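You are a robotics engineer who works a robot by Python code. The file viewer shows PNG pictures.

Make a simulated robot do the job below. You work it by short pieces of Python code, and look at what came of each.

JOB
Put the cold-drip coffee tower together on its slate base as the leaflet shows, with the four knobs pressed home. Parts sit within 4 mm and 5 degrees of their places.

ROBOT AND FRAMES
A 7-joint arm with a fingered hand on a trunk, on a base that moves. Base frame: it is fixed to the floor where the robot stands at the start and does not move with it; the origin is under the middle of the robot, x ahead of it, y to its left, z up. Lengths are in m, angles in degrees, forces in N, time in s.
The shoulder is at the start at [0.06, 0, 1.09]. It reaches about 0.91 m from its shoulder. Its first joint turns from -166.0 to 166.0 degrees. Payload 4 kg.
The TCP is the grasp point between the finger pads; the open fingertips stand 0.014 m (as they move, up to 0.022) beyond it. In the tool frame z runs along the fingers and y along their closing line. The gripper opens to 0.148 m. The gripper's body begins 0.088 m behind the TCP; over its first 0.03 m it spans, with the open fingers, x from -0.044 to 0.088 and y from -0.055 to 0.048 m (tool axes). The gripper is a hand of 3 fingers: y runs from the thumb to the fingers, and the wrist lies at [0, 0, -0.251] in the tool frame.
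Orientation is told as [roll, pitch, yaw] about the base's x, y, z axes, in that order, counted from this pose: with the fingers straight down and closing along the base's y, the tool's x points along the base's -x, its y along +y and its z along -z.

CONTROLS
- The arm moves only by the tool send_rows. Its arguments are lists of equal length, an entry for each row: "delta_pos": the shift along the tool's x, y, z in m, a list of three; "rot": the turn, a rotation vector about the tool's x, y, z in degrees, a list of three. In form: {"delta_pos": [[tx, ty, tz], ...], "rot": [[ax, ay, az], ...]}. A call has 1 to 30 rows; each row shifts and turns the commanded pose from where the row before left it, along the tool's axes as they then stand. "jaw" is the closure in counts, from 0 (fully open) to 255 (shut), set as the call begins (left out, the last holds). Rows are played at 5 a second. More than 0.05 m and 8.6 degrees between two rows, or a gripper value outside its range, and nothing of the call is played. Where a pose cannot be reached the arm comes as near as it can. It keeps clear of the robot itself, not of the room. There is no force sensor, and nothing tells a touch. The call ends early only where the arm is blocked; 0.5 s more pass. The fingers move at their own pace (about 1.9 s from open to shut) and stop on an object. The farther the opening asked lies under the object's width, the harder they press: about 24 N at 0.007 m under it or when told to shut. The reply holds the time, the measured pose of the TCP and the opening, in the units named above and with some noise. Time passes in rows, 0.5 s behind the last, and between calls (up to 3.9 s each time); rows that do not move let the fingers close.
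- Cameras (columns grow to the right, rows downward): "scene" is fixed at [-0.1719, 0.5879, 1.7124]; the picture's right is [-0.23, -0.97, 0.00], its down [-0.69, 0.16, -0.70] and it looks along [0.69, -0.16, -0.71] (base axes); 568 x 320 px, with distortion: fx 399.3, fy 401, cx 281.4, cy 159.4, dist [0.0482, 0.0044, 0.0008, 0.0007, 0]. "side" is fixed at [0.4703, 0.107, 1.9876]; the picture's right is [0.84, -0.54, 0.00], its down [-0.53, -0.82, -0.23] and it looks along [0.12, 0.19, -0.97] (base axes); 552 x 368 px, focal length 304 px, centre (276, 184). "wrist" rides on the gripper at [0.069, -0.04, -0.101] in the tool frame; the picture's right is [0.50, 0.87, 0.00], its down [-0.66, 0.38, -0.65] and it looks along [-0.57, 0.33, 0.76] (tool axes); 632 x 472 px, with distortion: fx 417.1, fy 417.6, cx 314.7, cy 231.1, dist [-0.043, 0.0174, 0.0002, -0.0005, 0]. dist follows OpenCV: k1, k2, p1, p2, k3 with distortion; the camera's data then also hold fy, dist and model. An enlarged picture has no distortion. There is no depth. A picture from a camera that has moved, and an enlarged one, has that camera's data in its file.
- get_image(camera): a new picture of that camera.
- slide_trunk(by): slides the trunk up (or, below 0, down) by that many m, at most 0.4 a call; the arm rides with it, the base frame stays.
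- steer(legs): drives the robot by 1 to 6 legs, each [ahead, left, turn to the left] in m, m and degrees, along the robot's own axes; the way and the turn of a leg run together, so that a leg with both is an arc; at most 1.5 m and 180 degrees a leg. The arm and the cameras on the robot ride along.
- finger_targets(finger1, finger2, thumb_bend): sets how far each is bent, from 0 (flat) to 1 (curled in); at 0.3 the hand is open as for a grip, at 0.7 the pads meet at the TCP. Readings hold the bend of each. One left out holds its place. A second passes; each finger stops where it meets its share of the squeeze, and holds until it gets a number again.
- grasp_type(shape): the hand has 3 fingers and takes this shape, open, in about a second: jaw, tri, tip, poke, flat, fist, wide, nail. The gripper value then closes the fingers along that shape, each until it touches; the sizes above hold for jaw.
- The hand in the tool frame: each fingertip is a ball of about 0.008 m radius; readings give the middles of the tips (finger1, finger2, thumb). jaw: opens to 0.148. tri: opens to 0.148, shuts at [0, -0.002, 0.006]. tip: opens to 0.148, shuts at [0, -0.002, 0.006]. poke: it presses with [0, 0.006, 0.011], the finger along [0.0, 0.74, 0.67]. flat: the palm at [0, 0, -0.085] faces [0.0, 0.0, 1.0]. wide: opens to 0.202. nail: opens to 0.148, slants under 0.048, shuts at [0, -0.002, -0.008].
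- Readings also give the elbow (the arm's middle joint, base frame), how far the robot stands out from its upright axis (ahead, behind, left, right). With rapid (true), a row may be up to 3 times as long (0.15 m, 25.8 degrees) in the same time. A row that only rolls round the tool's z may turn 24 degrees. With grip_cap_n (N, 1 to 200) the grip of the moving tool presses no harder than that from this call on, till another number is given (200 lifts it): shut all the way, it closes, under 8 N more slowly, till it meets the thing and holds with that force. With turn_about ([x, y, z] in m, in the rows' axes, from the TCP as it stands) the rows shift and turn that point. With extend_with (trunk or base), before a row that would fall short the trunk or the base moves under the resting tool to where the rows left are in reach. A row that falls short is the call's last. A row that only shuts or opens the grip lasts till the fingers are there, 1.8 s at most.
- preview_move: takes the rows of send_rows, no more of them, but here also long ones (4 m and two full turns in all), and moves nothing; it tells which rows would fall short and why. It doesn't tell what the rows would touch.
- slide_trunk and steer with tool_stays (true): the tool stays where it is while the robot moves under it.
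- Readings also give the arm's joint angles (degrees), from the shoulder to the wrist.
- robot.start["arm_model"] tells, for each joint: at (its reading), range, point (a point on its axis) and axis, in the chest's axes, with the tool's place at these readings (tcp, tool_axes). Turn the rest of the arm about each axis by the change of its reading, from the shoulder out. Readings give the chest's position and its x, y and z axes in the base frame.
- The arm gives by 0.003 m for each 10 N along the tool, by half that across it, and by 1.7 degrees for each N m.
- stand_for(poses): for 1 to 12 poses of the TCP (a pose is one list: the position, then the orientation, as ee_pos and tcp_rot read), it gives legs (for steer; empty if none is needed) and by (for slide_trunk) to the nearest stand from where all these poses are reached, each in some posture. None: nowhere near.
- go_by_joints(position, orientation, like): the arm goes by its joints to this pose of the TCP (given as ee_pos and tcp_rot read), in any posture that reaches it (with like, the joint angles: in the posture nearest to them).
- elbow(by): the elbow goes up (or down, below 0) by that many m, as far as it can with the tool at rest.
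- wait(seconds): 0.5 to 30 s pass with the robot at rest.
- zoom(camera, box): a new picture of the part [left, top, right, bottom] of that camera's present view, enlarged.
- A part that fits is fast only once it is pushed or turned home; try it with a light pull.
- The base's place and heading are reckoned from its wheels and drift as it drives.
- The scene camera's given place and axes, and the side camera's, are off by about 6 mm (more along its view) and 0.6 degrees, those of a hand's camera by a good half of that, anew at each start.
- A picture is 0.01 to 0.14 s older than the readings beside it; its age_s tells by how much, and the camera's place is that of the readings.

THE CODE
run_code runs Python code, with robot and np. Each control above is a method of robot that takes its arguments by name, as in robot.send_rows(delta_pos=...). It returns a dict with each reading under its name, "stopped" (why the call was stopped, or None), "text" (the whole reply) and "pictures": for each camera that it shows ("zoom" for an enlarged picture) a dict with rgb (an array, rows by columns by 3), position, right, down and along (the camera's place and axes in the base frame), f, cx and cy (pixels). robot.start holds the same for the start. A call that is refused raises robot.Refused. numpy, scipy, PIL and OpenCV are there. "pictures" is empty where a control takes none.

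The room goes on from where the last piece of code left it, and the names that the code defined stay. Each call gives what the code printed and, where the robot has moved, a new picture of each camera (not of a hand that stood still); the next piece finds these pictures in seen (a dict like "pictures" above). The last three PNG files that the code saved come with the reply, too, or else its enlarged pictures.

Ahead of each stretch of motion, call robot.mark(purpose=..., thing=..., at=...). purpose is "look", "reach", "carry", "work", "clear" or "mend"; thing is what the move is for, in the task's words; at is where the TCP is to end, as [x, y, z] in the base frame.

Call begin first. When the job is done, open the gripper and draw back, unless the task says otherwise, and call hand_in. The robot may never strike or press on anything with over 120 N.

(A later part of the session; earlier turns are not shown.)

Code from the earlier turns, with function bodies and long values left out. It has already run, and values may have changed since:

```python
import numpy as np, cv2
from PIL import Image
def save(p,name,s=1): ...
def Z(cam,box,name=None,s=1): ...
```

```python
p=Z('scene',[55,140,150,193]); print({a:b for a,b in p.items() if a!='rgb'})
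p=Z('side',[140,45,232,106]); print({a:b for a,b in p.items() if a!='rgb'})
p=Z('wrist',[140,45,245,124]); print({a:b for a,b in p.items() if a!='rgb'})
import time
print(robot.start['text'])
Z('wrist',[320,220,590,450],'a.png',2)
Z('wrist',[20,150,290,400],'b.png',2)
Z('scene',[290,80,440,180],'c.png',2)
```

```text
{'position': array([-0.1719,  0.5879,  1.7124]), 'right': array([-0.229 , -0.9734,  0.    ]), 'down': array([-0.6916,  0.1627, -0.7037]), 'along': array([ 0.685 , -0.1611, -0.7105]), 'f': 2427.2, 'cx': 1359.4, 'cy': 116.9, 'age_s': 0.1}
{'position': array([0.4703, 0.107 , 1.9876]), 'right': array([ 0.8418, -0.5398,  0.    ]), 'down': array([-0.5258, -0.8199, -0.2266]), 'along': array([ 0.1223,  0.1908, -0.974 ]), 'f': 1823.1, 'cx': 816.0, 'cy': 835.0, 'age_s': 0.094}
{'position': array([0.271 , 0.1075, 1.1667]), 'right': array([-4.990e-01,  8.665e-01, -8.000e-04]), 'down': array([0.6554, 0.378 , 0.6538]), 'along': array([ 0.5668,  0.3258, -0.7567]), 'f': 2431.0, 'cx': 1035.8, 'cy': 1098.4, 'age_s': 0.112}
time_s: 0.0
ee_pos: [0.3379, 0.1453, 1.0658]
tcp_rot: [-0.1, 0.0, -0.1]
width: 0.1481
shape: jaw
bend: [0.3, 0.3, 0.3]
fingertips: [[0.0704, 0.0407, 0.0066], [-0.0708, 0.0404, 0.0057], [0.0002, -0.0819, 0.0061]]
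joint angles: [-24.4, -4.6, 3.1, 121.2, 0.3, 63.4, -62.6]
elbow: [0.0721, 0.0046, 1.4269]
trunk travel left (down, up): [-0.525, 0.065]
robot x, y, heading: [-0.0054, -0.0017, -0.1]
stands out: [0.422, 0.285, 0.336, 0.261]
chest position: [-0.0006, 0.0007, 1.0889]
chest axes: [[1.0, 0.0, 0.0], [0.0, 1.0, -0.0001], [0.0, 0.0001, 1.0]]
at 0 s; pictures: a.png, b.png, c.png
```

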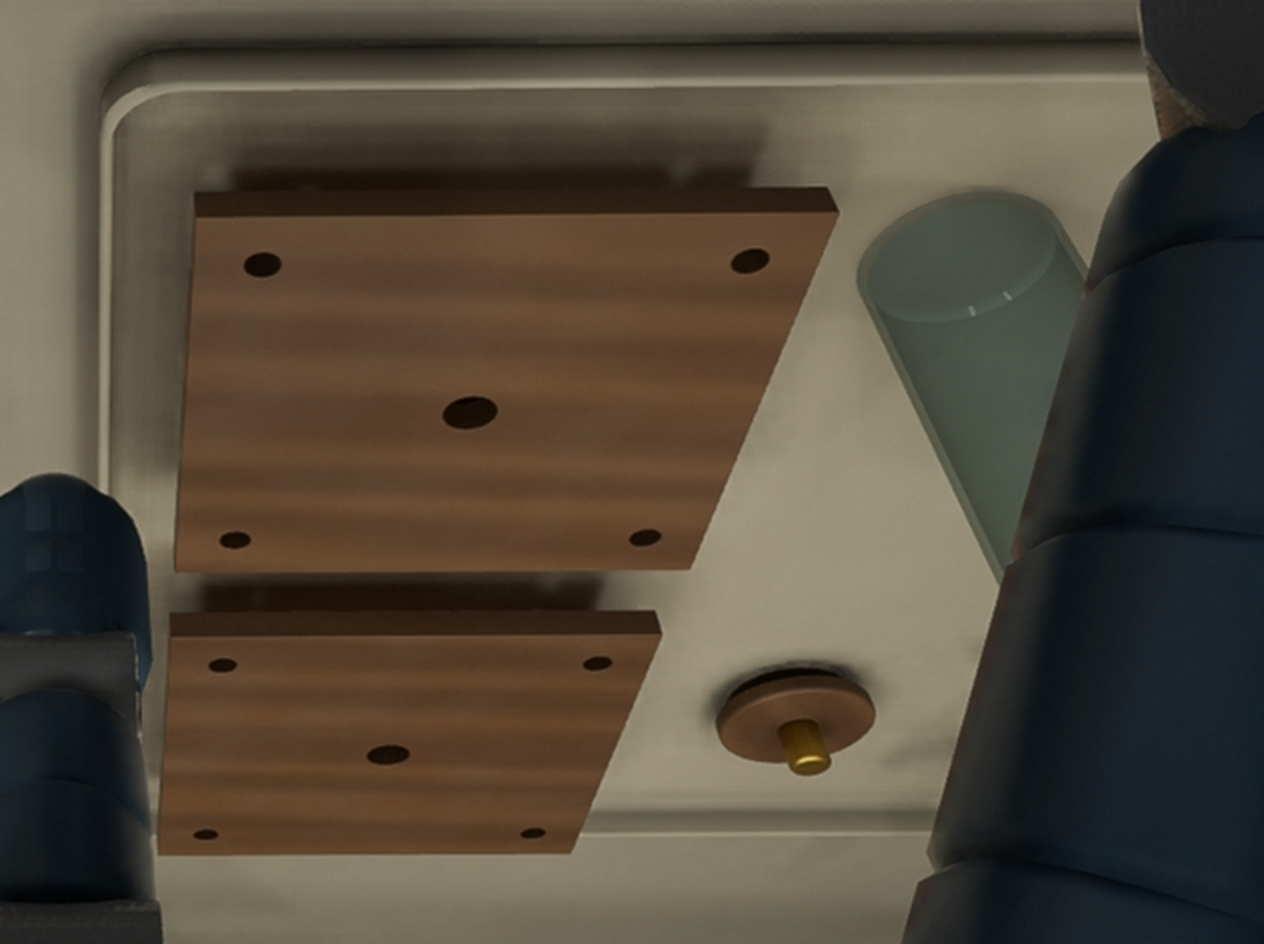

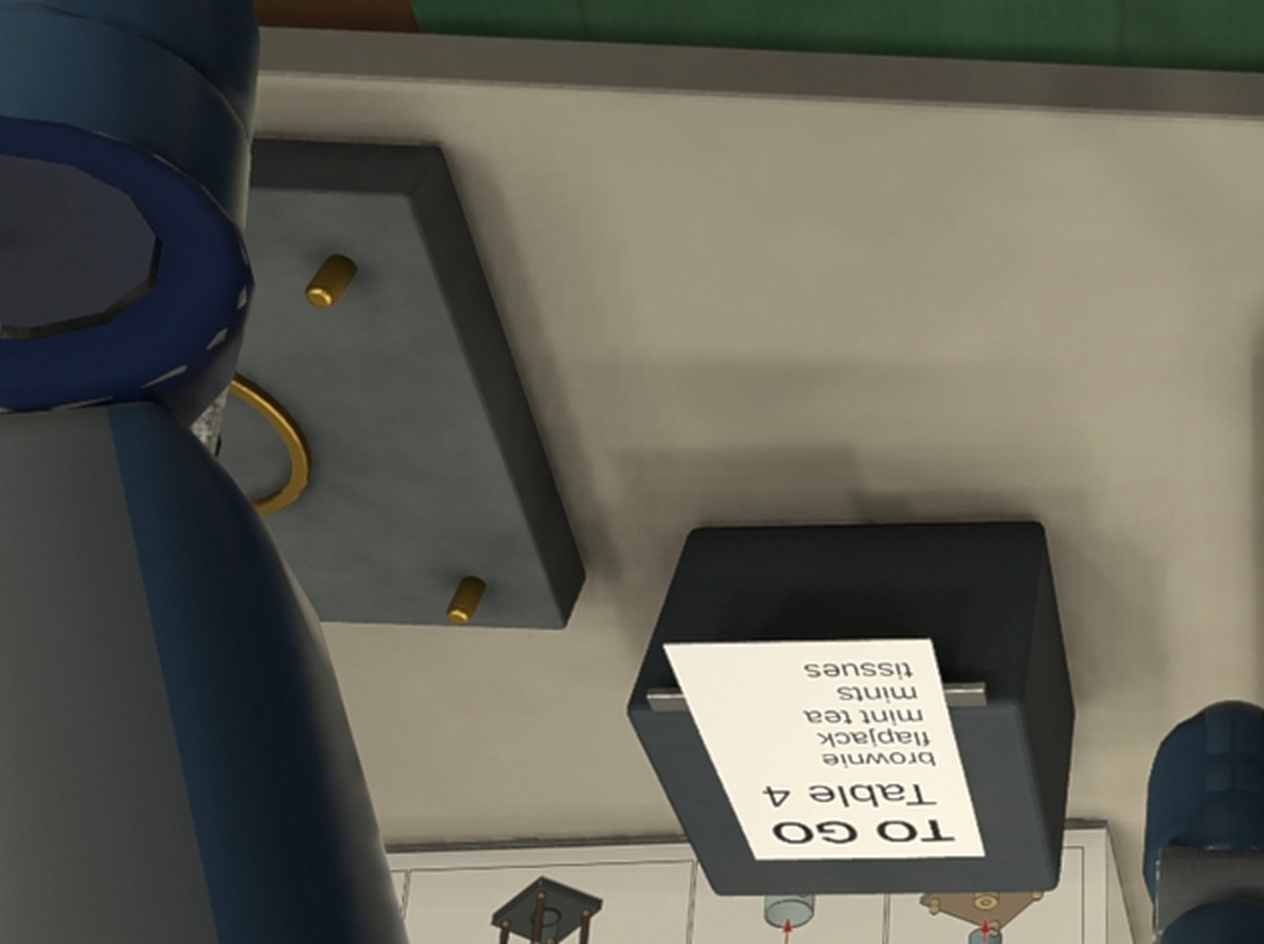

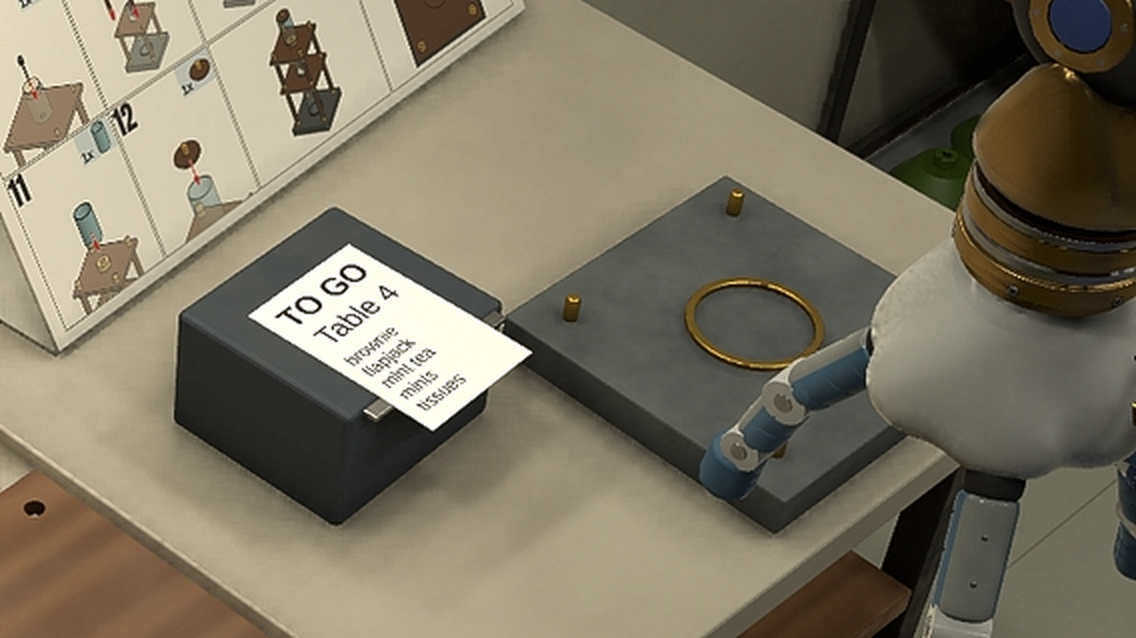

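```python
from scipy.spatial.transform import Rotation as Rot
from scipy.optimize import least_squares
np.set_printoptions(precision=4,suppress=True,linewidth=150)
def ray(p,u,v):
    d=np.array(p['right'])*(u-p['cx'])/p['f']+np.array(p['down'])*(v-p['cy'])/p['f']+np.array(p['along'])
    return np.array(p['position']),d/np.linalg.norm(d)
def tri(rays):
    A=np.zeros((3,3));b=np.zeros(3)
    for o,d in rays:
        M=np.eye(3)-np.outer(d,d);A+=M;b+=M@o
    X=np.linalg.solve(A,b)
    return X,[np.linalg.norm(np.cross(X-o,d)) for o,d in rays]
def onz(r,z):
    o,d=r; return o+d*(z-o[2])/d[2]
sa=Z('scene',[55,140,185,240]); sb=Z('scene',[85,200,245,300]); sc=Z('scene',[165,110,335,240]); sd=Z('scene',[290,80,440,180])
ta=Z('side',[140,45,260,125]); tb=Z('side',[130,90,250,180]); tc=Z('side',[290,195,410,290])
wa=Z('wrist',[320,220,590,450]); wb=Z('wrist',[20,150,290,400])
def R2(p,u,v): return ray(p,u/2,v/2)
F={
'L1':[R2(sa,230,318),R2(ta,319,74)],
'L2':[R2(sa,393,229),R2(ta,456,135)],
'L3':[R2(sa,546,144),R2(ta,594,198)],
'L4':[R2(sa,691,65),R2(ta,734,262)],
'S1':[R2(sa,359,496),R2(ta,248,276)],
'S2':[R2(sa,520,399),R2(ta,382,339)],
'S3':[R2(sa,672,308),R2(ta,518,401)],
'S4':[R2(sa,815,222),R2(ta,656,465)],
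'lid':[R2(sa,980,206),R2(ta,934,573),R2(wa,810,764)],
'valve':[R2(sb,719,120),R2(tb,650,316)],
'k1':[R2(sb,886,138),R2(tb,706,446)],
'k2':[R2(sb,798,490),R2(tb,380,523)],
'k3':[R2(sb,534,54),R2(tb,705,141)],
'filtop':[R2(sb,618,317),R2(tb,396,335)],
'filbot':[R2(sb,651,413),R2(tb,442,389)],
'g1bot':[R2(sb,538,273),R2(tb,499,253)],
'g1top':[R2(sb,505,183),R2(tb,463,197)],
'g2bot':[R2(sb,309,432),R2(tb,326,171)],
'g2top':[R2(sb,238,307),R2(tb,257,84)],
'cartop':[R2(sc,555,451),R2(tb,721,561)],
'carbot':[R2(sc,566,568),R2(tb,766,628),R2(wa,958,258)],
'b1c':[R2(sc,718,358),R2(tb,1055,684),R2(wa,470,412)],
'b1h':[R2(sc,557,357),R2(tb,997,506),R2(wa,645,538)],
'b1h2':[R2(sc,720,244),R2(wa,235,540)],
'b1h3':[R2(sc,880,359),R2(wa,262,265)],
'b1h4':[R2(sc,716,487),R2(wa,750,261)],
'b1k1':[R2(sc,513,360),R2(wa,691,569),R2(tb,981,458)],
'b1k2':[R2(sc,720,215),R2(wa,175,572)],
'b1k3':[R2(sc,925,362),R2(wa,195,217)],
'b1k4':[R2(sc,716,528),R2(wa,839,212)],
'b2c':[R2(sc,487,180),R2(wa,388,755)],
'b2h':[R2(sc,472,288),R2(tb,1071,369),R2(wa,597,663)],
'pin1':[R2(sd,572,300),R2(tc,448,200),R2(wb,459,615)],
'pin2':[R2(sd,736,196),R2(tc,696,340)],
'pin3':[R2(tc,318,443),R2(wb,319,297)],
'ring':[R2(sd,755,322),R2(tc,504,392)],
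'sl1':[R2(sd,506,320),R2(tc,423,139),R2(wb,565,627)],
'sl2':[R2(sd,726,178),R2(tc,752,324)],
'sl3':[R2(sd,780,503),R2(tc,250,461),R2(wb,410,193)],
'sl3b':[R2(sd,776,533),R2(wb,442,148)],
}
P0={}
for k,v in F.items():
    X,e=tri(v);P0[k]=X;print(k,X,np.array(e))
for i in range(4):
    r=robot.get_image(camera='wrist');p=r['pictures']['wrist'];print(r.keys() if i==0 else '',p['position'],p['right'],p['along'],r.get('ee_pos'))
```

```text
L1 [0.5488 0.939  0.9821] [0.0008 0.0008]
L2 [0.5825 0.8843 0.9814] [0.0009 0.0009]
L3 [0.6157 0.8289 0.9817] [0.0013 0.0013]
L4 [0.649  0.7733 0.9815] [0.0016 0.0016]
S1 [0.4808 0.8977 0.9487] [0.0008 0.0008]
S2 [0.514  0.8426 0.9486] [0.0014 0.0014]
S3 [0.5475 0.7875 0.9484] [0.0014 0.0014]
S4 [0.581  0.732  0.9483] [0.0017 0.0017]
lid [0.6692 0.6753 0.8565] [0.0035 0.0026 0.0046]
valve [0.4869 0.6756 0.8677] [0.0022 0.0022]
k1 [0.4768 0.6115 0.8488] [0.0022 0.0022]
k2 [0.3253 0.6611 0.8509] [0.0022 0.0022]
k3 [0.5564 0.7522 0.8469] [0.0013 0.0013]
filtop [0.3814 0.7146 0.9   ] [0.0017 0.0017]
filbot [0.3815 0.7148 0.8324] [0.0018 0.0018]
g1bot [0.4407 0.7516 0.8531] [0.0017 0.0017]
g1top [0.4415 0.7516 0.9126] [0.0013 0.0013]
g2bot [0.3894 0.8361 0.8537] [0.0014 0.0014]
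g2top [0.3891 0.8371 0.9393] [0.0013 0.0013]
cartop [0.4551 0.5248 0.9306] [0.0024 0.0024]
carbot [0.4565 0.5237 0.8314] [0.0033 0.0042 0.0035]
b1c [0.5573 0.4152 0.8629] [0.0036 0.0039 0.003 ]
b1h [0.58   0.505  0.8629] [0.0036 0.0038 0.0036]
b1h2 [0.6522 0.3953 0.8596] [0.0022 0.0022]
b1h3 [0.5393 0.3275 0.8599] [0.0014 0.0014]
b1h4 [0.4712 0.4404 0.8602] [0.0018 0.0018]
b1k1 [0.5856 0.5301 0.8622] [0.0038 0.0042 0.0034]
b1k2 [0.678  0.3892 0.8589] [0.0026 0.0026]
b1k3 [0.5333 0.3023 0.8581] [0.0019 0.0019]
b1k4 [0.4452 0.4467 0.8599] [0.0021 0.0021]
b2c [0.7409 0.5249 0.8605] [0.0029 0.0029]
b2h [0.6462 0.5448 0.8626] [0.0036 0.0033 0.0041]
pin1 [0.727  0.0925 0.8636] [0.0047 0.0044 0.0018]
pin2 [ 0.7884 -0.0248  0.8596] [0.0044 0.0044]
pin3 [0.6079 0.0314 0.868 ] [0.002 0.002]
ring [0.6993 0.0036 0.8525] [0.004 0.004]
sl1 [0.7367 0.123  0.8492] [0.0042 0.0041 0.0024]
sl2 [ 0.8189 -0.035   0.8468] [0.0041 0.0041]
sl3 [0.5812 0.0426 0.8476] [0.0045 0.005  0.0009]
sl3b [0.5853 0.0425 0.8239] [0.0002 0.0002]
dict_keys(['stopped', 'text', 'taken', 'pictures']) [0.271  0.1075 1.1667] [-0.499   0.8665 -0.0008] [ 0.5668  0.3258 -0.7567] None
 [0.271  0.1075 1.1667] [-0.499   0.8665 -0.0008] [ 0.5668  0.3258 -0.7567] None
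 [0.271  0.1075 1.1667] [-0.499   0.8665 -0.0008] [ 0.5668  0.3258 -0.7567] None
 [0.271  0.1075 1.1667] [-0.499   0.8665 -0.0008] [ 0.5668  0.3258 -0.7567] None
at 0 s; pictures: 032_zoom.png, 033_zoom.png, 034_zoom.png
```

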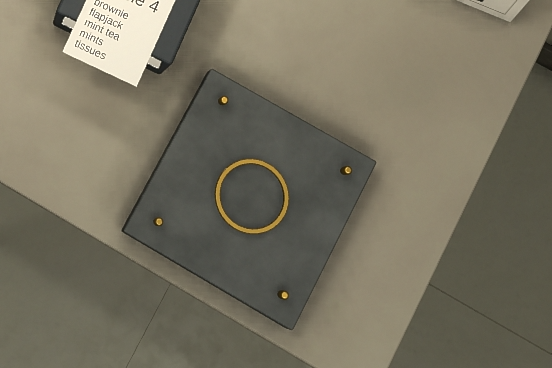

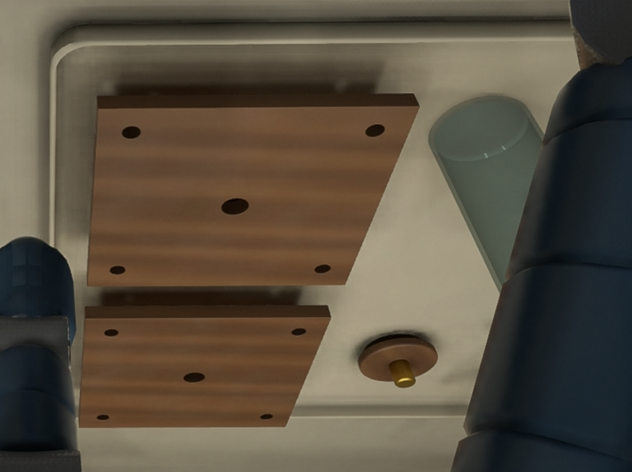

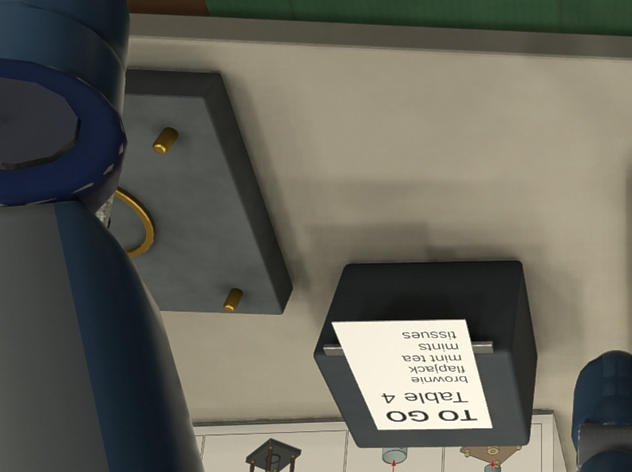

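```python
Z('side',[60,200,312,368],'a.png',2)
Z('scene',[300,130,568,320],'b.png',2)
Z('scene',[380,30,520,220],'c.png',2)
```

```text
at 0 s; pictures: a.png, b.png, c.png
```

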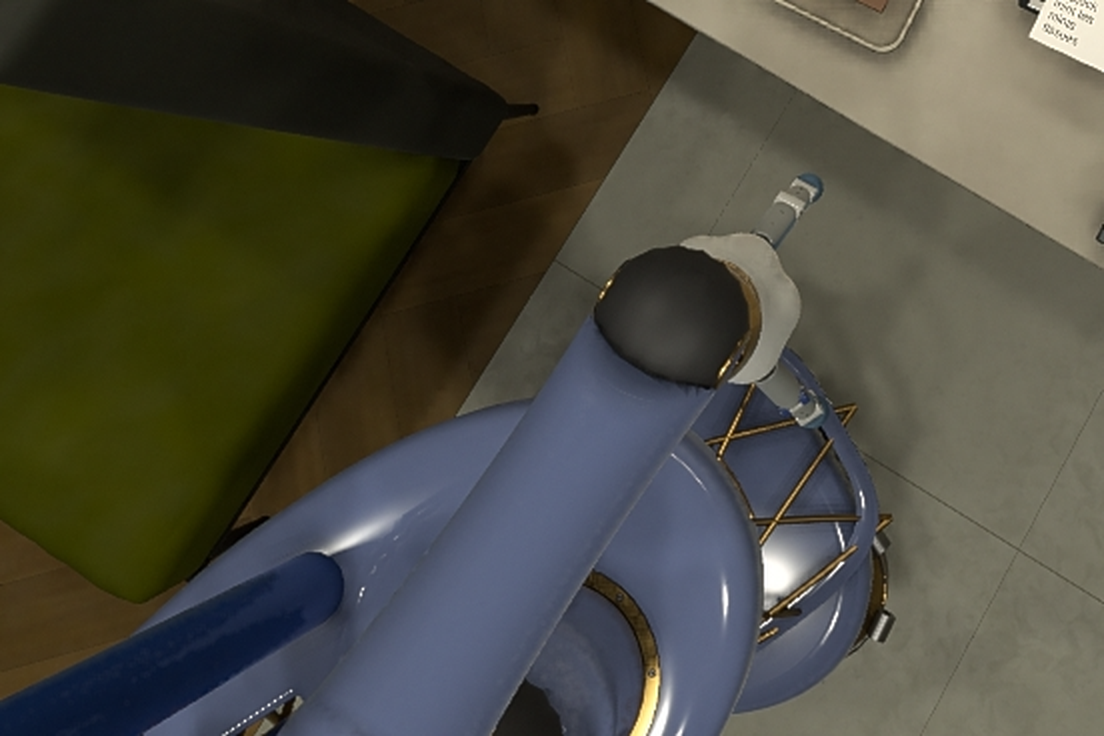

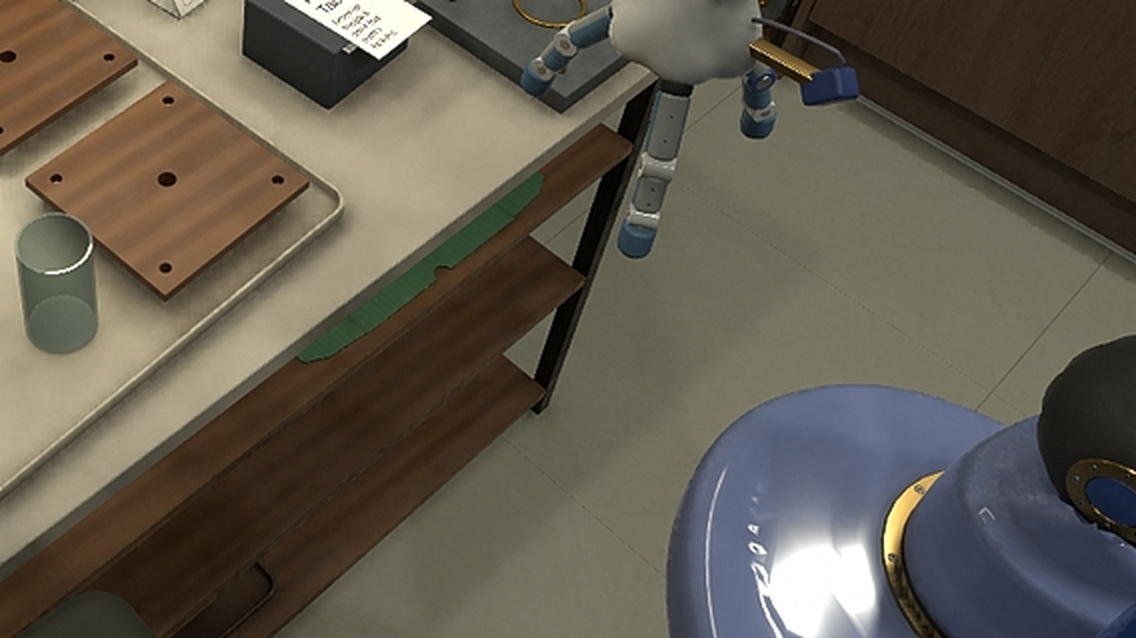

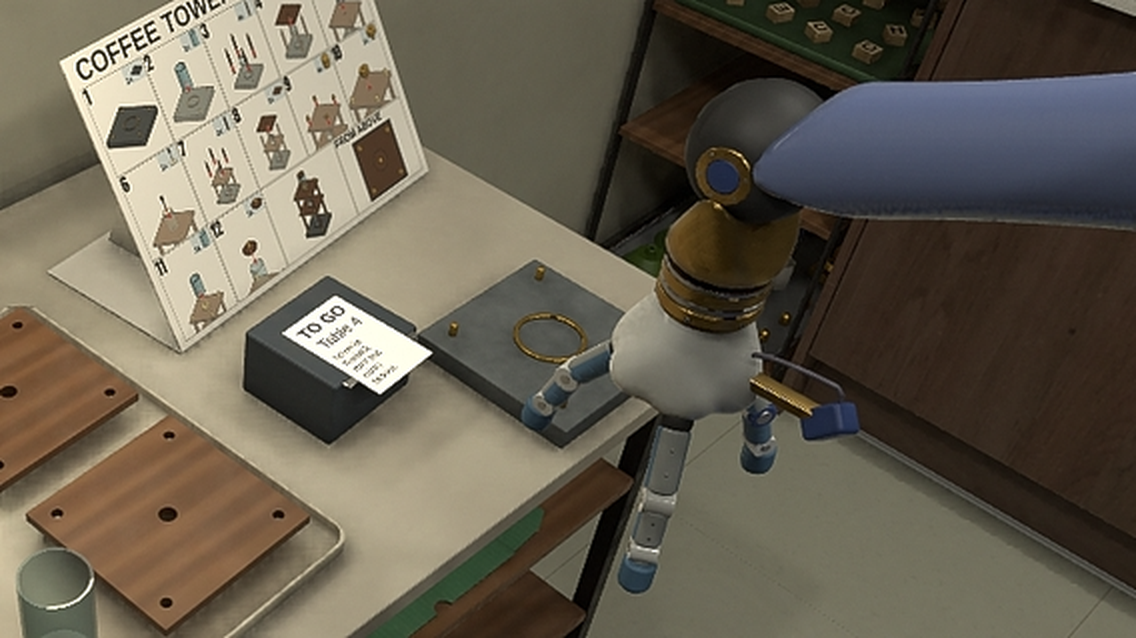

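```python
CAM={'scene':(568,320),'side':(552,368),'wrist':(632,472)}
def mosaic(cam,box,k=6.0):
    # one undistorted pinhole picture, k times enlarged, of the box
    W,H=CAM[cam]; tw,th=W/k,H/k
    l,t,r,b=box
    nx=max(1,int(np.ceil((r-l-tw)/(tw*0.9)))+1); ny=max(1,int(np.ceil((b-t-th)/(th*0.9)))+1)
    xs=np.linspace(l,max(l,r-tw),nx); ys=np.linspace(t,max(t,b-th),ny)
    tiles=[]
    for y in ys:
        for x in xs:
            x0=int(round(min(max(x,0),W-tw)));y0=int(round(min(max(y,0),H-th)))
            tiles.append(Z(cam,[x0,y0,min(W,x0+int(round(tw))),min(H,y0+int(round(th)))]))
    f={'scene':399.3,'side':303.8,'wrist':417.1}[cam]*k
    x0=min((0-p['cx'])/p['f'] for p in tiles);x1=max((p['rgb'].shape[1]-p['cx'])/p['f'] for p in tiles)
    y0=min((0-p['cy'])/p['f'] for p in tiles);y1=max((p['rgb'].shape[0]-p['cy'])/p['f'] for p in tiles)
    w=int((x1-x0)*f);h=int((y1-y0)*f);cx=-x0*f;cy=-y0*f
    acc=np.zeros((h,w,3),np.float32);wt=np.zeros((h,w),np.float32)
    for p in tiles:
        s=f/p['f']
        # array index i has the place i+0.5
        M=np.array([[s,0,cx-0.5+s*(0.5-p['cx'])],[0,s,cy-0.5+s*(0.5-p['cy'])]])
        hh,ww=p['rgb'].shape[:2]
        m=np.minimum(np.minimum(np.arange(ww),np.arange(ww)[::-1])[None,:],np.minimum(np.arange(hh),np.arange(hh)[::-1])[:,None]).astype(np.float32)
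        m=np.clip(m-1,0,20)
        a=cv2.warpAffine(p['rgb'].astype(np.float32),M,(w,h),flags=cv2.INTER_CUBIC,borderMode=cv2.BORDER_REPLICATE)
        mm=cv2.warpAffine(m,M,(w,h))
        acc+=a*mm[...,None];wt+=mm
    q={k_:tiles[0][k_] for k_ in ('position','right','down','along')}
    q.update(rgb=np.clip(acc/np.maximum(wt,1e-6)[...,None],0,255).astype(np.uint8),f=f,cx=cx,cy=cy,cam=cam)
    return q
t0=time.time()
M0s=mosaic('scene',[25,60,440,320]); M0t=mosaic('side',[110,20,440,305]); M0w=mosaic('wrist',[30,160,600,460],3)
print(time.time()-t0,M0s['rgb'].shape,M0t['rgb'].shape,M0w['rgb'].shape)
save(M0t,'a.png',0.6); save(M0s,'b.png',0.6)
side0=robot.start['pictures']['side']
ang=np.radians(31.3); U=np.array([np.cos(ang),np.sin(ang),0]); V=np.array([-np.sin(ang),np.cos(ang),0])
def uv(X): return np.array([X@U,X@V,X[2]])
for n,(u,v,z) in dict(nl=(118,146,.825),nr=(375,297,.825),fl=(206,26,.825),sofafoot=(183,225,0),sofa1=(175,226,0.1),sofa1b=(175,226,0.6),sofa2=(167,236,.45),sofa3=(92,337,.45)).items():
    print(n,uv(onz(ray(side0,u,v),z)))
for k in P0: print(k,uv(P0[k]))
```

```text
62.31210684776306 (1548, 2458, 3) (1711, 1979, 3) (923, 1750, 3)
nl [0.5618 0.6097 0.825 ]
nr [ 0.4806 -0.5399  0.825 ]
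fl [1.2148 0.5652 0.825 ]
sofafoot [0.3608 0.4741 0.    ]
sofa1 [0.3386 0.4839 0.1   ]
sofa1b [0.3701 0.3152 0.6   ]
sofa2 [0.3001 0.3765 0.45  ]
sofa3 [-0.2533  0.4526  0.45  ]
L1 [0.9568 0.5172 0.9821]
L2 [0.9571 0.453  0.9814]
L3 [0.9567 0.3884 0.9817]
L4 [0.9563 0.3236 0.9815]
S1 [0.8772 0.5173 0.9487]
S2 [0.8769 0.4529 0.9486]
S3 [0.877  0.3884 0.9484]
S4 [0.8768 0.3236 0.9483]
lid [0.9227 0.2294 0.8565]
valve [0.767  0.3243 0.8677]
k1 [0.7251 0.2748 0.8488]
k2 [0.6214 0.3959 0.8509]
k3 [0.8662 0.3537 0.8469]
filtop [0.6971 0.4125 0.9   ]
filbot [0.6973 0.4126 0.8324]
g1bot [0.767  0.4133 0.8531]
g1top [0.7677 0.4128 0.9126]
g2bot [0.7671 0.5121 0.8537]
g2top [0.7674 0.5132 0.9393]
cartop [0.6615 0.2119 0.9306]
carbot [0.6621 0.2103 0.8314]
b1c [0.6919 0.0652 0.8629]
b1h [0.7579 0.1302 0.8629]
b1h2 [ 0.7627 -0.0011  0.8596]
b1h3 [ 0.6309 -0.0004  0.8599]
b1h4 [0.6314 0.1316 0.8602]
b1k1 [0.7757 0.1487 0.8622]
b1k2 [ 0.7815 -0.0197  0.8589]
b1k3 [ 0.6127 -0.0188  0.8581]
b1k4 [0.6124 0.1504 0.8599]
b2c [0.9058 0.0636 0.8605]
b2h [0.8352 0.1298 0.8626]
pin1 [ 0.6692 -0.2986  0.8636]
pin2 [ 0.6607 -0.4308  0.8596]
pin3 [ 0.5358 -0.289   0.868 ]
ring [ 0.5993 -0.3602  0.8525]
sl1 [ 0.6933 -0.2776  0.8492]
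sl2 [ 0.6815 -0.4553  0.8468]
sl3 [ 0.5187 -0.2655  0.8476]
sl3b [ 0.5222 -0.2678  0.8239]
at 0 s; pictures: a.png, b.png
```

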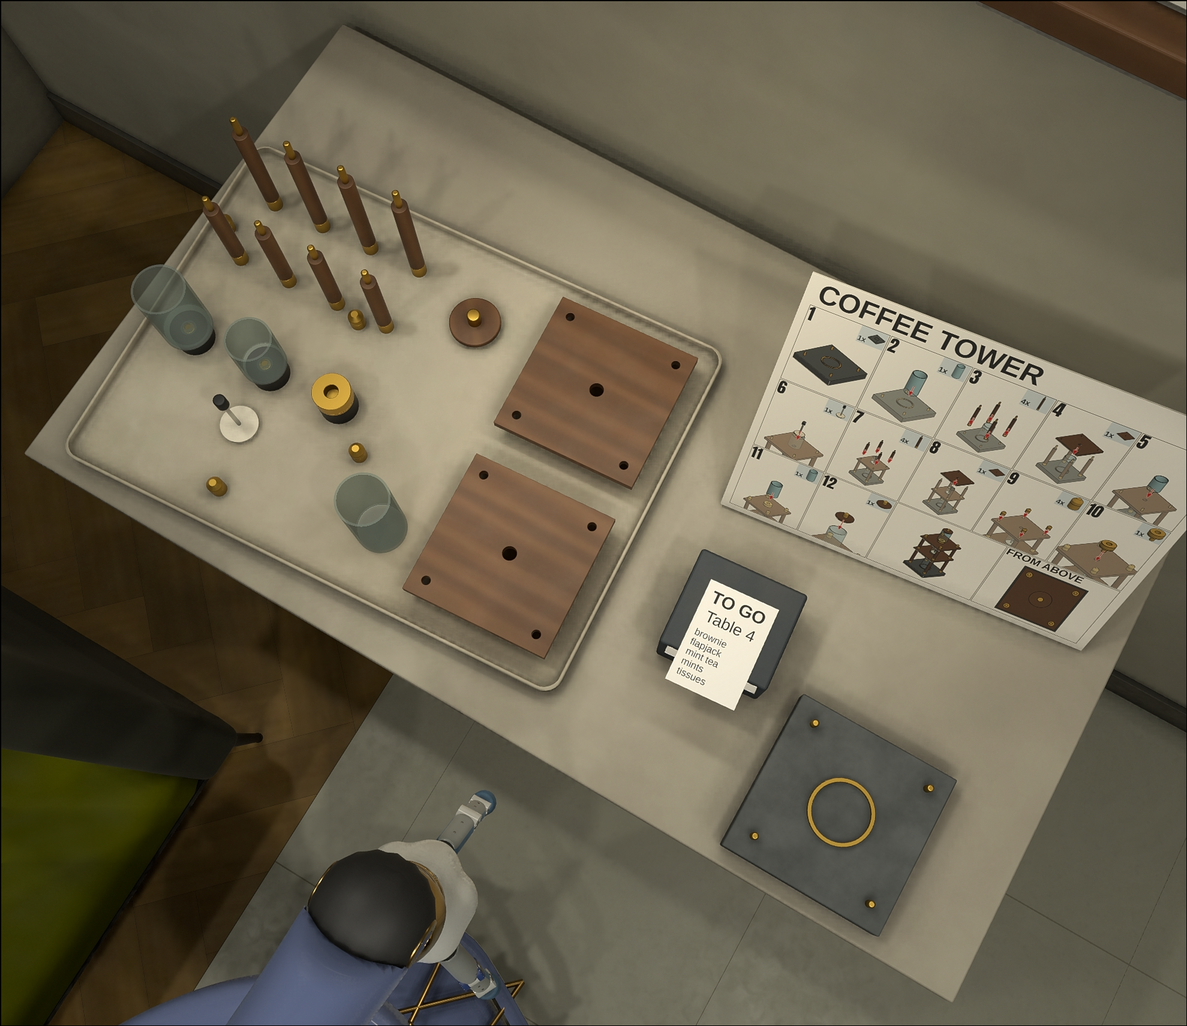

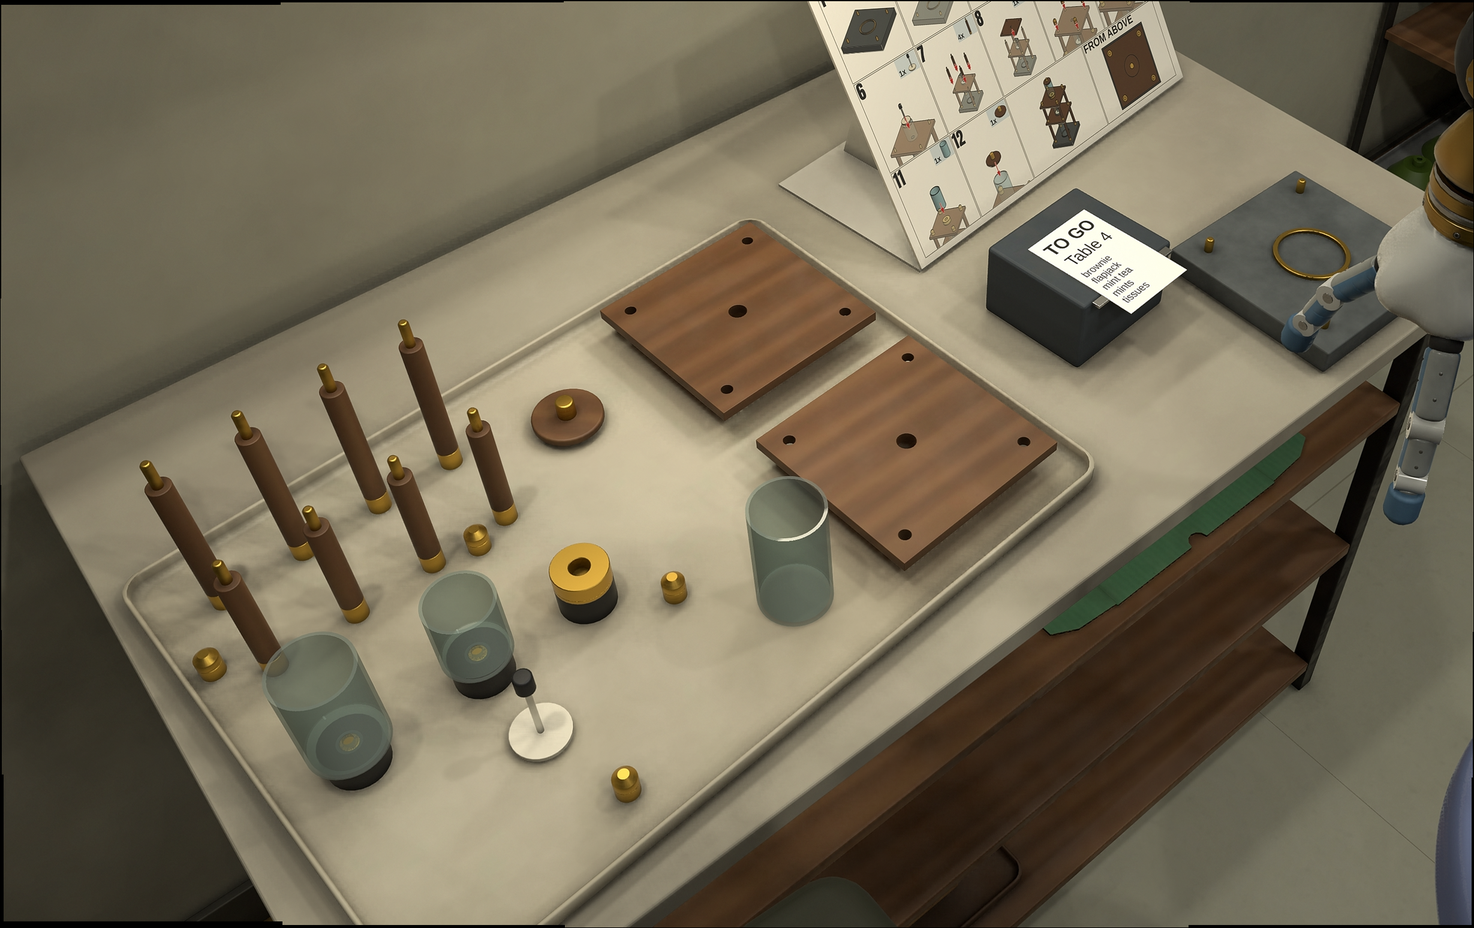

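```python
p=Z('side',[0,100,300,368]); im=(np.clip((p['rgb']/255.)**0.55,0,1)*255).astype(np.uint8); Image.fromarray(im).resize((1104,736),Image.LANCZOS).save('a.png')
p=Z('scene',[0,200,420,320]); im=(np.clip((p['rgb']/255.)**0.55,0,1)*255).astype(np.uint8); Image.fromarray(im).resize((1136,638),Image.LANCZOS).save('b.png')
# frame leg and shelves
def R6(M,u,v,s=0.6): return ray(M,u/s,v/s)
print('leg foot',uv(onz(R6(M0s,1300,688),0)))
for n,(u,v) in dict(sh1=(1398,409),sh2=(1348,549),sh3=(1308,672)).items():
    print(n,[uv(onz(R6(M0s,u,v),z)) for z in (0.1,0.3,0.4,0.6,0.65)])
print('edge',uv(onz(R6(M0s,700,885),.825)),uv(onz(R6(M0s,1400,335),.825)))
```

```text
leg foot [ 0.5395 -0.5314  0.    ]
sh1 [array([ 0.6944, -0.9802,  0.1   ]), array([ 0.6279, -0.7852,  0.3   ]), array([ 0.5947, -0.6878,  0.4   ]), array([ 0.5282, -0.4928,  0.6   ]), array([ 0.5116, -0.444 ,  0.65  ])]
sh2 [array([ 0.5988, -0.6994,  0.1   ]), array([ 0.5442, -0.5393,  0.3   ]), array([ 0.5169, -0.4592,  0.4   ]), array([ 0.4623, -0.2991,  0.6   ]), array([ 0.4486, -0.259 ,  0.65  ])]
sh3 [array([ 0.5237, -0.4931,  0.1   ]), array([ 0.4784, -0.3585,  0.3   ]), array([ 0.4558, -0.2913,  0.4   ]), array([ 0.4105, -0.1567,  0.6   ]), array([ 0.3992, -0.1231,  0.65  ])]
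edge [0.5408 0.4025 0.825 ] [ 0.5005 -0.352   0.825 ]
at 0 s; pictures: a.png, b.png
```

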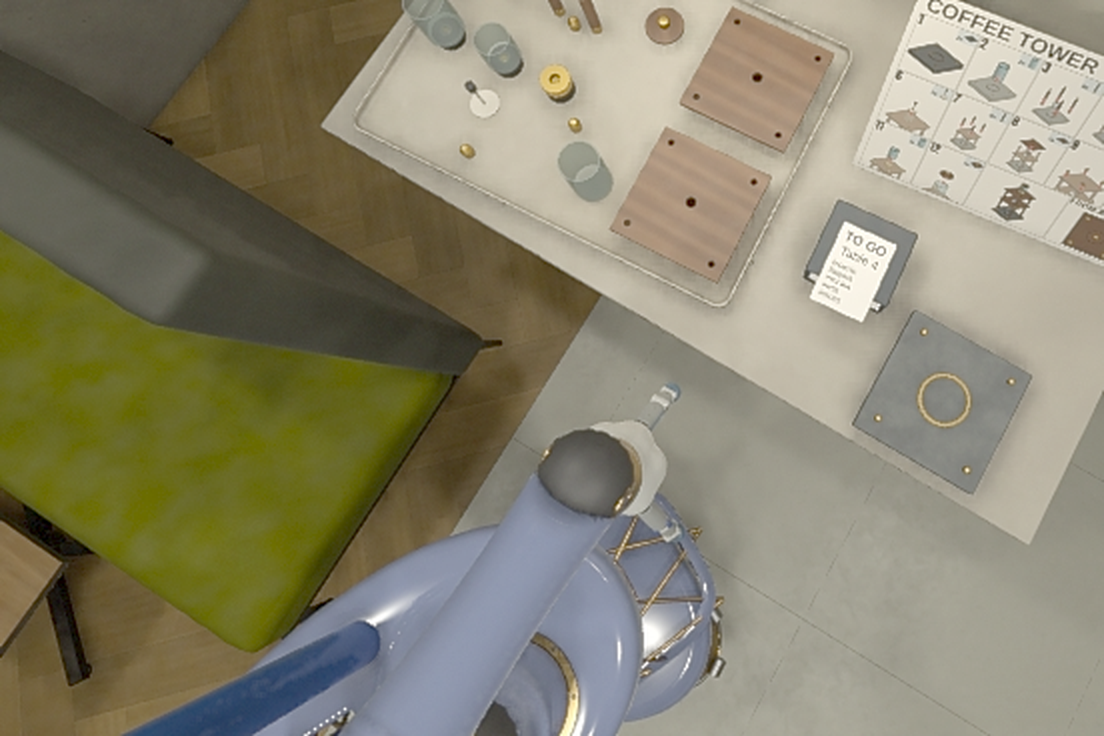

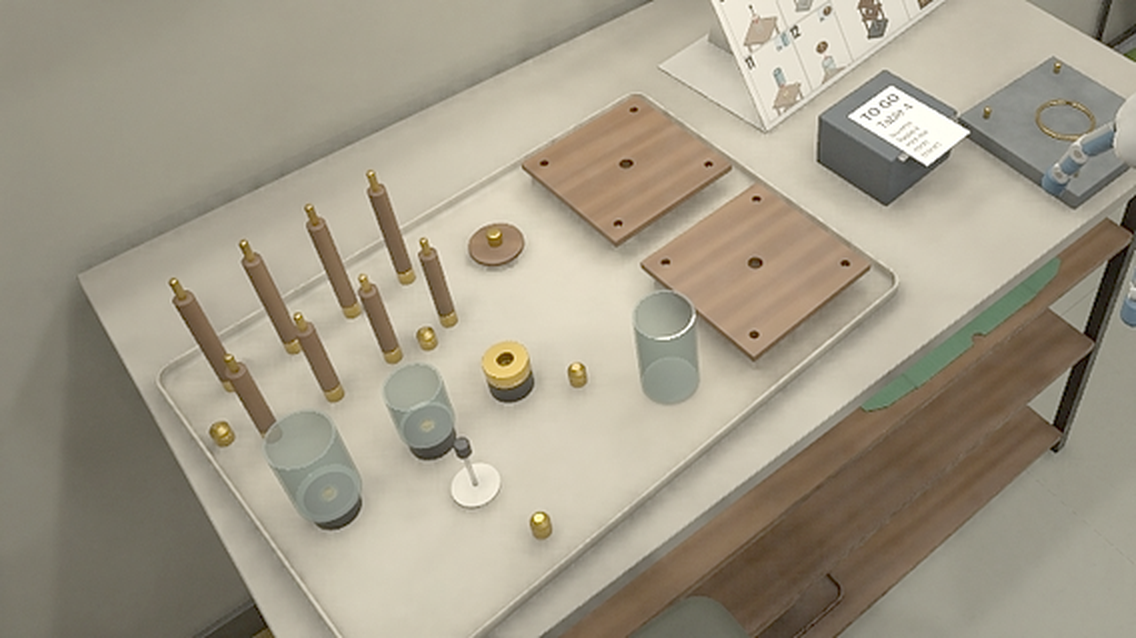

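```python
pb=Z('side',[190,270,337,368]); im=(np.clip((pb['rgb']/255.)**0.7,0,1)*255).astype(np.uint8); Image.fromarray(im).resize((1104,736),Image.LANCZOS).save('a.png')
ph=mosaic('scene',[380,95,495,212]); save(ph,'b.png',1.3)
ph2=mosaic('side',[195,232,275,312]); save(ph2,'c.png',1.5)
```

```text
at 0 s; pictures: a.png, b.png, c.png
```

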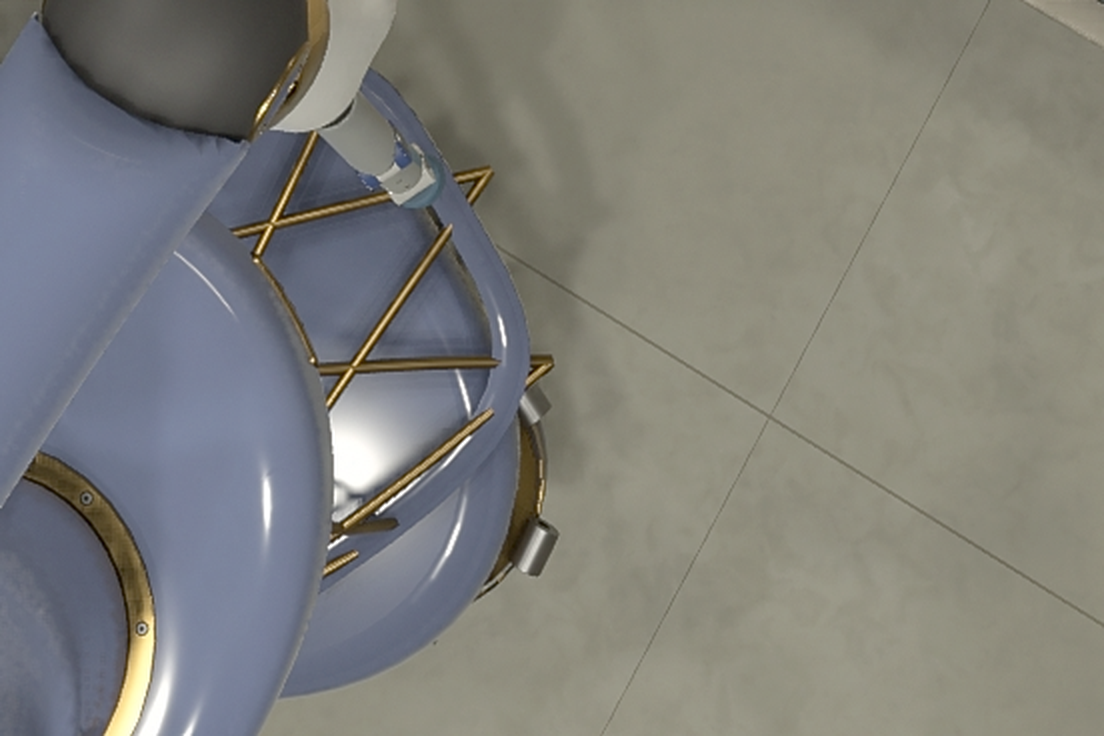

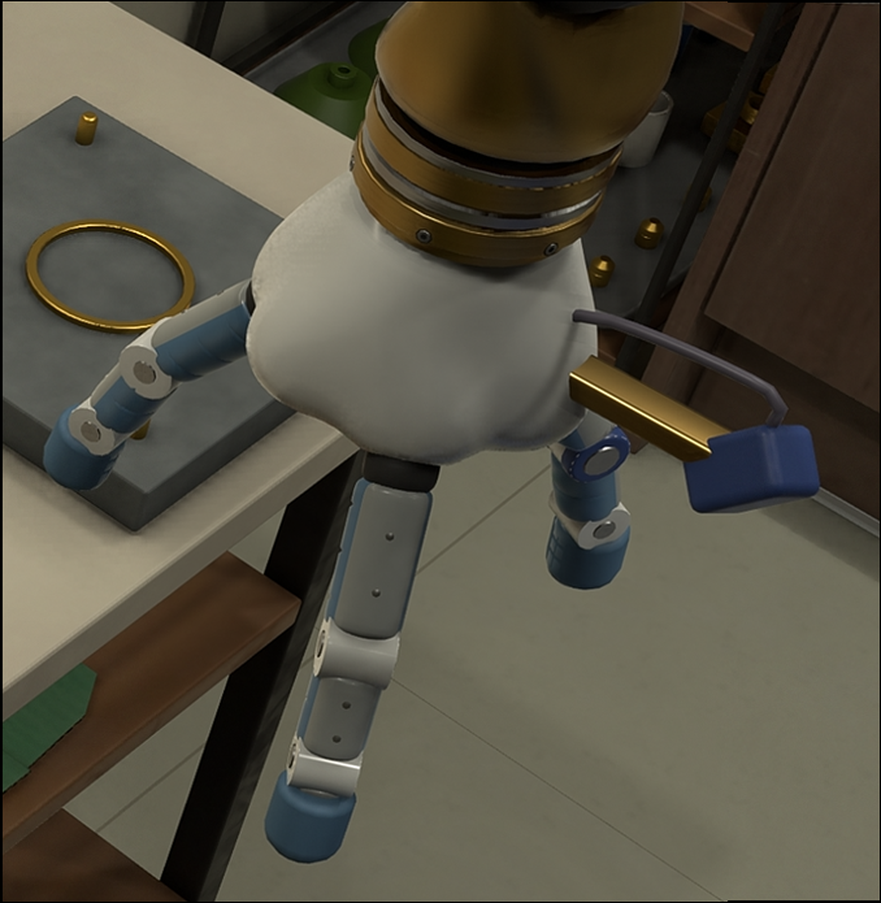

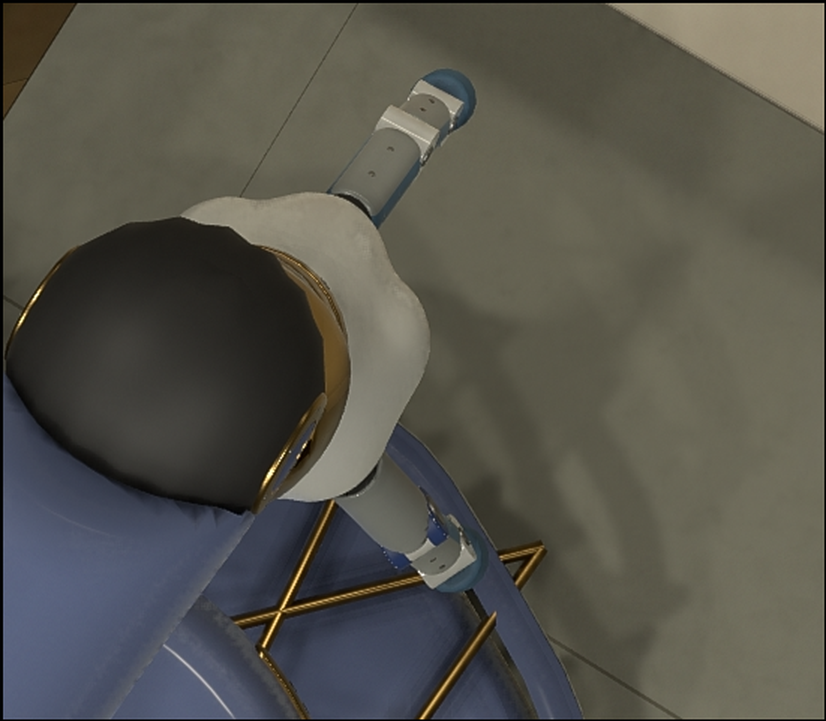

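```python
R0=np.diag([-1.,1,-1])
ra=np.radians(27.3); A_=np.array([np.cos(ra),np.sin(ra),0]); B_=np.array([-np.sin(ra),np.cos(ra),0])
def ab(X): return np.array([X@A_,X@B_,X[2]])
def xyz(a,b,z): return a*A_+b*B_+np.array([0,0,z])
def Rt(yaw,lean=0,ldir=0):
    d=np.radians(ldir); ax=np.array([np.sin(d),-np.cos(d),0])
    return Rot.from_rotvec(ax*np.radians(lean)).as_matrix()@Rot.from_euler('z',yaw,degrees=True).as_matrix()@R0
def rpy(R): return Rot.from_matrix(R@R0.T).as_euler('xyz',degrees=True)
def Rof(e): return Rot.from_euler('xyz',e,degrees=True).as_matrix()@R0
print(Rt(0,20,60)[:,2])
def pose(X,R): return [float(v) for v in list(X)+list(rpy(R))]
print('k4',ab(onz(R6(M0s,206,655),0.848)))
k4=onz(R6(M0s,206,655),0.848)
for l1,l2,l3 in [(30,25,15),(22,18,8),(18,14,5),(15,11,5),(12,8,8)]:
    ps=[pose([*P0['L1'][:2],0.94],Rt(60,l1,64)),pose([*k4[:2],0.84],Rt(60,l2,68)),pose([*P0['pin2'][:2],1.13],Rt(-28,l3,-28)),pose([*P0['b2c'][:2],0.86],Rt(31)),pose([*P0['ring'][:2],1.25],Rt(-28))]
    r=robot.stand_for(poses=ps); print(l1,l2,l3,r['text'])
for l1 in [20,16,12,8,4,0]:
    r=robot.stand_for(poses=[pose([*P0['L1'][:2],0.94],Rt(60,l1,64))]); print(l1,r['text'])
```

```text
[ 0.171   0.2962 -0.9397]
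k4 [0.8643 0.6117 0.848 ]
30 25 15 legs: None
by: None
22 18 8 legs: None
by: None
18 14 5 legs: None
by: None
15 11 5 legs: None
by: None
12 8 8 legs: None
by: None
20 legs: [[0.15, 1.125, 0.0]]
by: 0.0
16 legs: [[0.15, 1.125, 0.0]]
by: 0.0
12 legs: [[0.15, 1.125, 0.0]]
by: 0.0
8 legs: [[0.15, 1.125, 0.0]]
by: 0.0
4 legs: [[0.15, 1.125, 0.0]]
by: 0.0
0 legs: [[0.15, 1.125, 0.0]]
by: 0.0
at 0 s; pictures: scene, wrist, side
```

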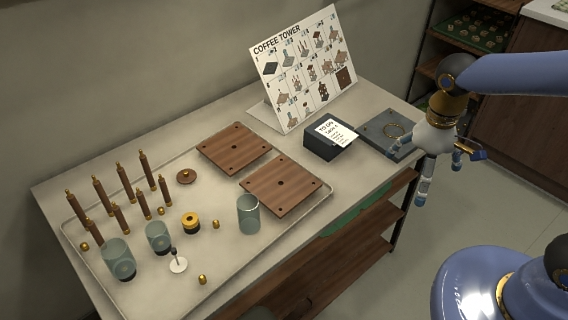

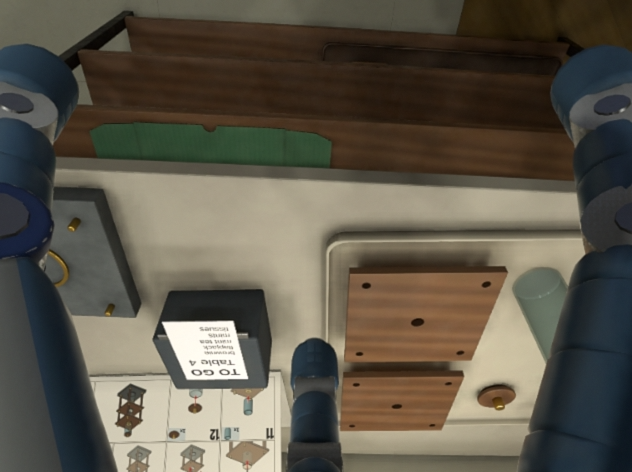

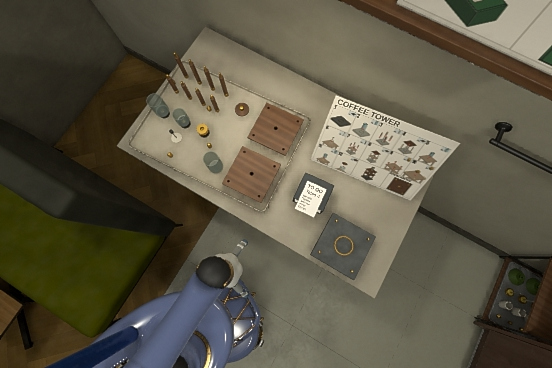

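```python
AM=robot.start['arm_model']
q0=np.array(AM['at']); PT=np.array(AM['point']); AX=np.array(AM['axis']); AX/=np.linalg.norm(AX,axis=1)[:,None]
T0=np.array(AM['tcp']); RT0=np.array(AM['tool_axes']).T; RNG=np.array(AM['range'])
def fk(q,full=False):
    R=np.eye(3);t=np.zeros(3);pts=[]
    for i in range(7):
        pts.append(R@PT[i]+t)
        Ri=Rot.from_rotvec(AX[i]*np.radians(q[i]-q0[i])).as_matrix()
        t=t+R@(PT[i]-Ri@PT[i]);R=R@Ri
    if full: return R@T0+t,R@RT0,pts
    return R@T0+t,R@RT0
def rows_between(pa,Ra,pb,Rb,n):
    rv=Rot.from_matrix(Ra.T@Rb).as_rotvec(); dp=[];dr=[];R=Ra;p=pa
    for i in range(1,n+1):
        Rn=Ra@Rot.from_rotvec(rv*i/n).as_matrix();pn=pa+(pb-pa)*i/n
        dp.append((R.T@(pn-p)).tolist());dr.append(np.degrees(Rot.from_matrix(R.T@Rn).as_rotvec()).tolist());R=Rn;p=pn
    return dp,dr
def test(X,R,cen,head,dz=0.065):
    Rb=Rot.from_euler('z',head,degrees=True).as_matrix()
    Xb=Rb.T@(X-cen)-[0,0,dz]; Rr=Rb.T@R
    dp,dr=rows_between(np.array([0.339,0.146,1.066]),R0,Xb,Rr,20)
    r=robot.preview_move(delta_pos=dp,rot=dr)
    w=Xb-Rr[:,2]*0.251-np.array([0.06,0,1.09])
    return round(np.linalg.norm(w),3),r['text']
cen=xyz(0.255,0.135,0);head=47
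for n,X,R in [('L1',[*P0['L1'][:2],0.94],Rt(60,20,64)),('L1',[*P0['L1'][:2],0.94],Rt(60,23,64)),('k4',[*k4[:2],0.84],Rt(60,14,68)),('k4',[*k4[:2],0.84],Rt(60,17,68)),('pin2',[*P0['pin2'][:2],1.13],Rt(-28,5,-28)),('pin2',[*P0['pin2'][:2],1.13],Rt(-28,10,-28)),('b2',[*P0['b2c'][:2],0.86],Rt(31)),('lid',[*P0['ring'][:2],1.25],Rt(-28))]:
    print(n,*test(np.array(X),R,cen,head))
```

```text
L1 0.657 every row is in reach
fingertips at the last pose, as now bent (base frame): [[0.703, 0.223, 0.846], [0.833, 0.252, 0.895], [0.796, 0.118, 0.868]]
L1 0.644 every row is in reach
fingertips at the last pose, as now bent (base frame): [[0.705, 0.224, 0.843], [0.832, 0.253, 0.898], [0.797, 0.119, 0.867]]
k4 0.66 every row is in reach
fingertips at the last pose, as now bent (base frame): [[0.659, 0.269, 0.753], [0.793, 0.3, 0.788], [0.754, 0.165, 0.766]]
k4 0.648 every row is in reach
fingertips at the last pose, as now bent (base frame): [[0.66, 0.269, 0.75], [0.793, 0.299, 0.791], [0.755, 0.164, 0.765]]
pin2 0.675 would fall short: row 20 (row 20: the arm is stretched; short by 0.013 m and 1.0 degrees; the last pose is in reach with the trunk moved by 0.05 m; with extend_with the robot looks for a place from which the rows are in reach)
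fingertips at the last pose, as now bent (base frame): [[0.255, -0.556, 1.052], [0.291, -0.693, 1.064], [0.154, -0.656, 1.058]]
pin2 0.653 every row is in reach
fingertips at the last pose, as now bent (base frame): [[0.256, -0.558, 1.047], [0.292, -0.693, 1.072], [0.155, -0.657, 1.059]]
b2 0.59 every row is in reach
fingertips at the last pose, as now bent (base frame): [[0.546, -0.166, 0.789], [0.683, -0.205, 0.789], [0.581, -0.304, 0.789]]
lid 0.664 every row is in reach
fingertips at the last pose, as now bent (base frame): [[0.215, -0.471, 1.179], [0.252, -0.608, 1.179], [0.114, -0.571, 1.179]]
at 0 s; pictures: scene, wrist, side
```

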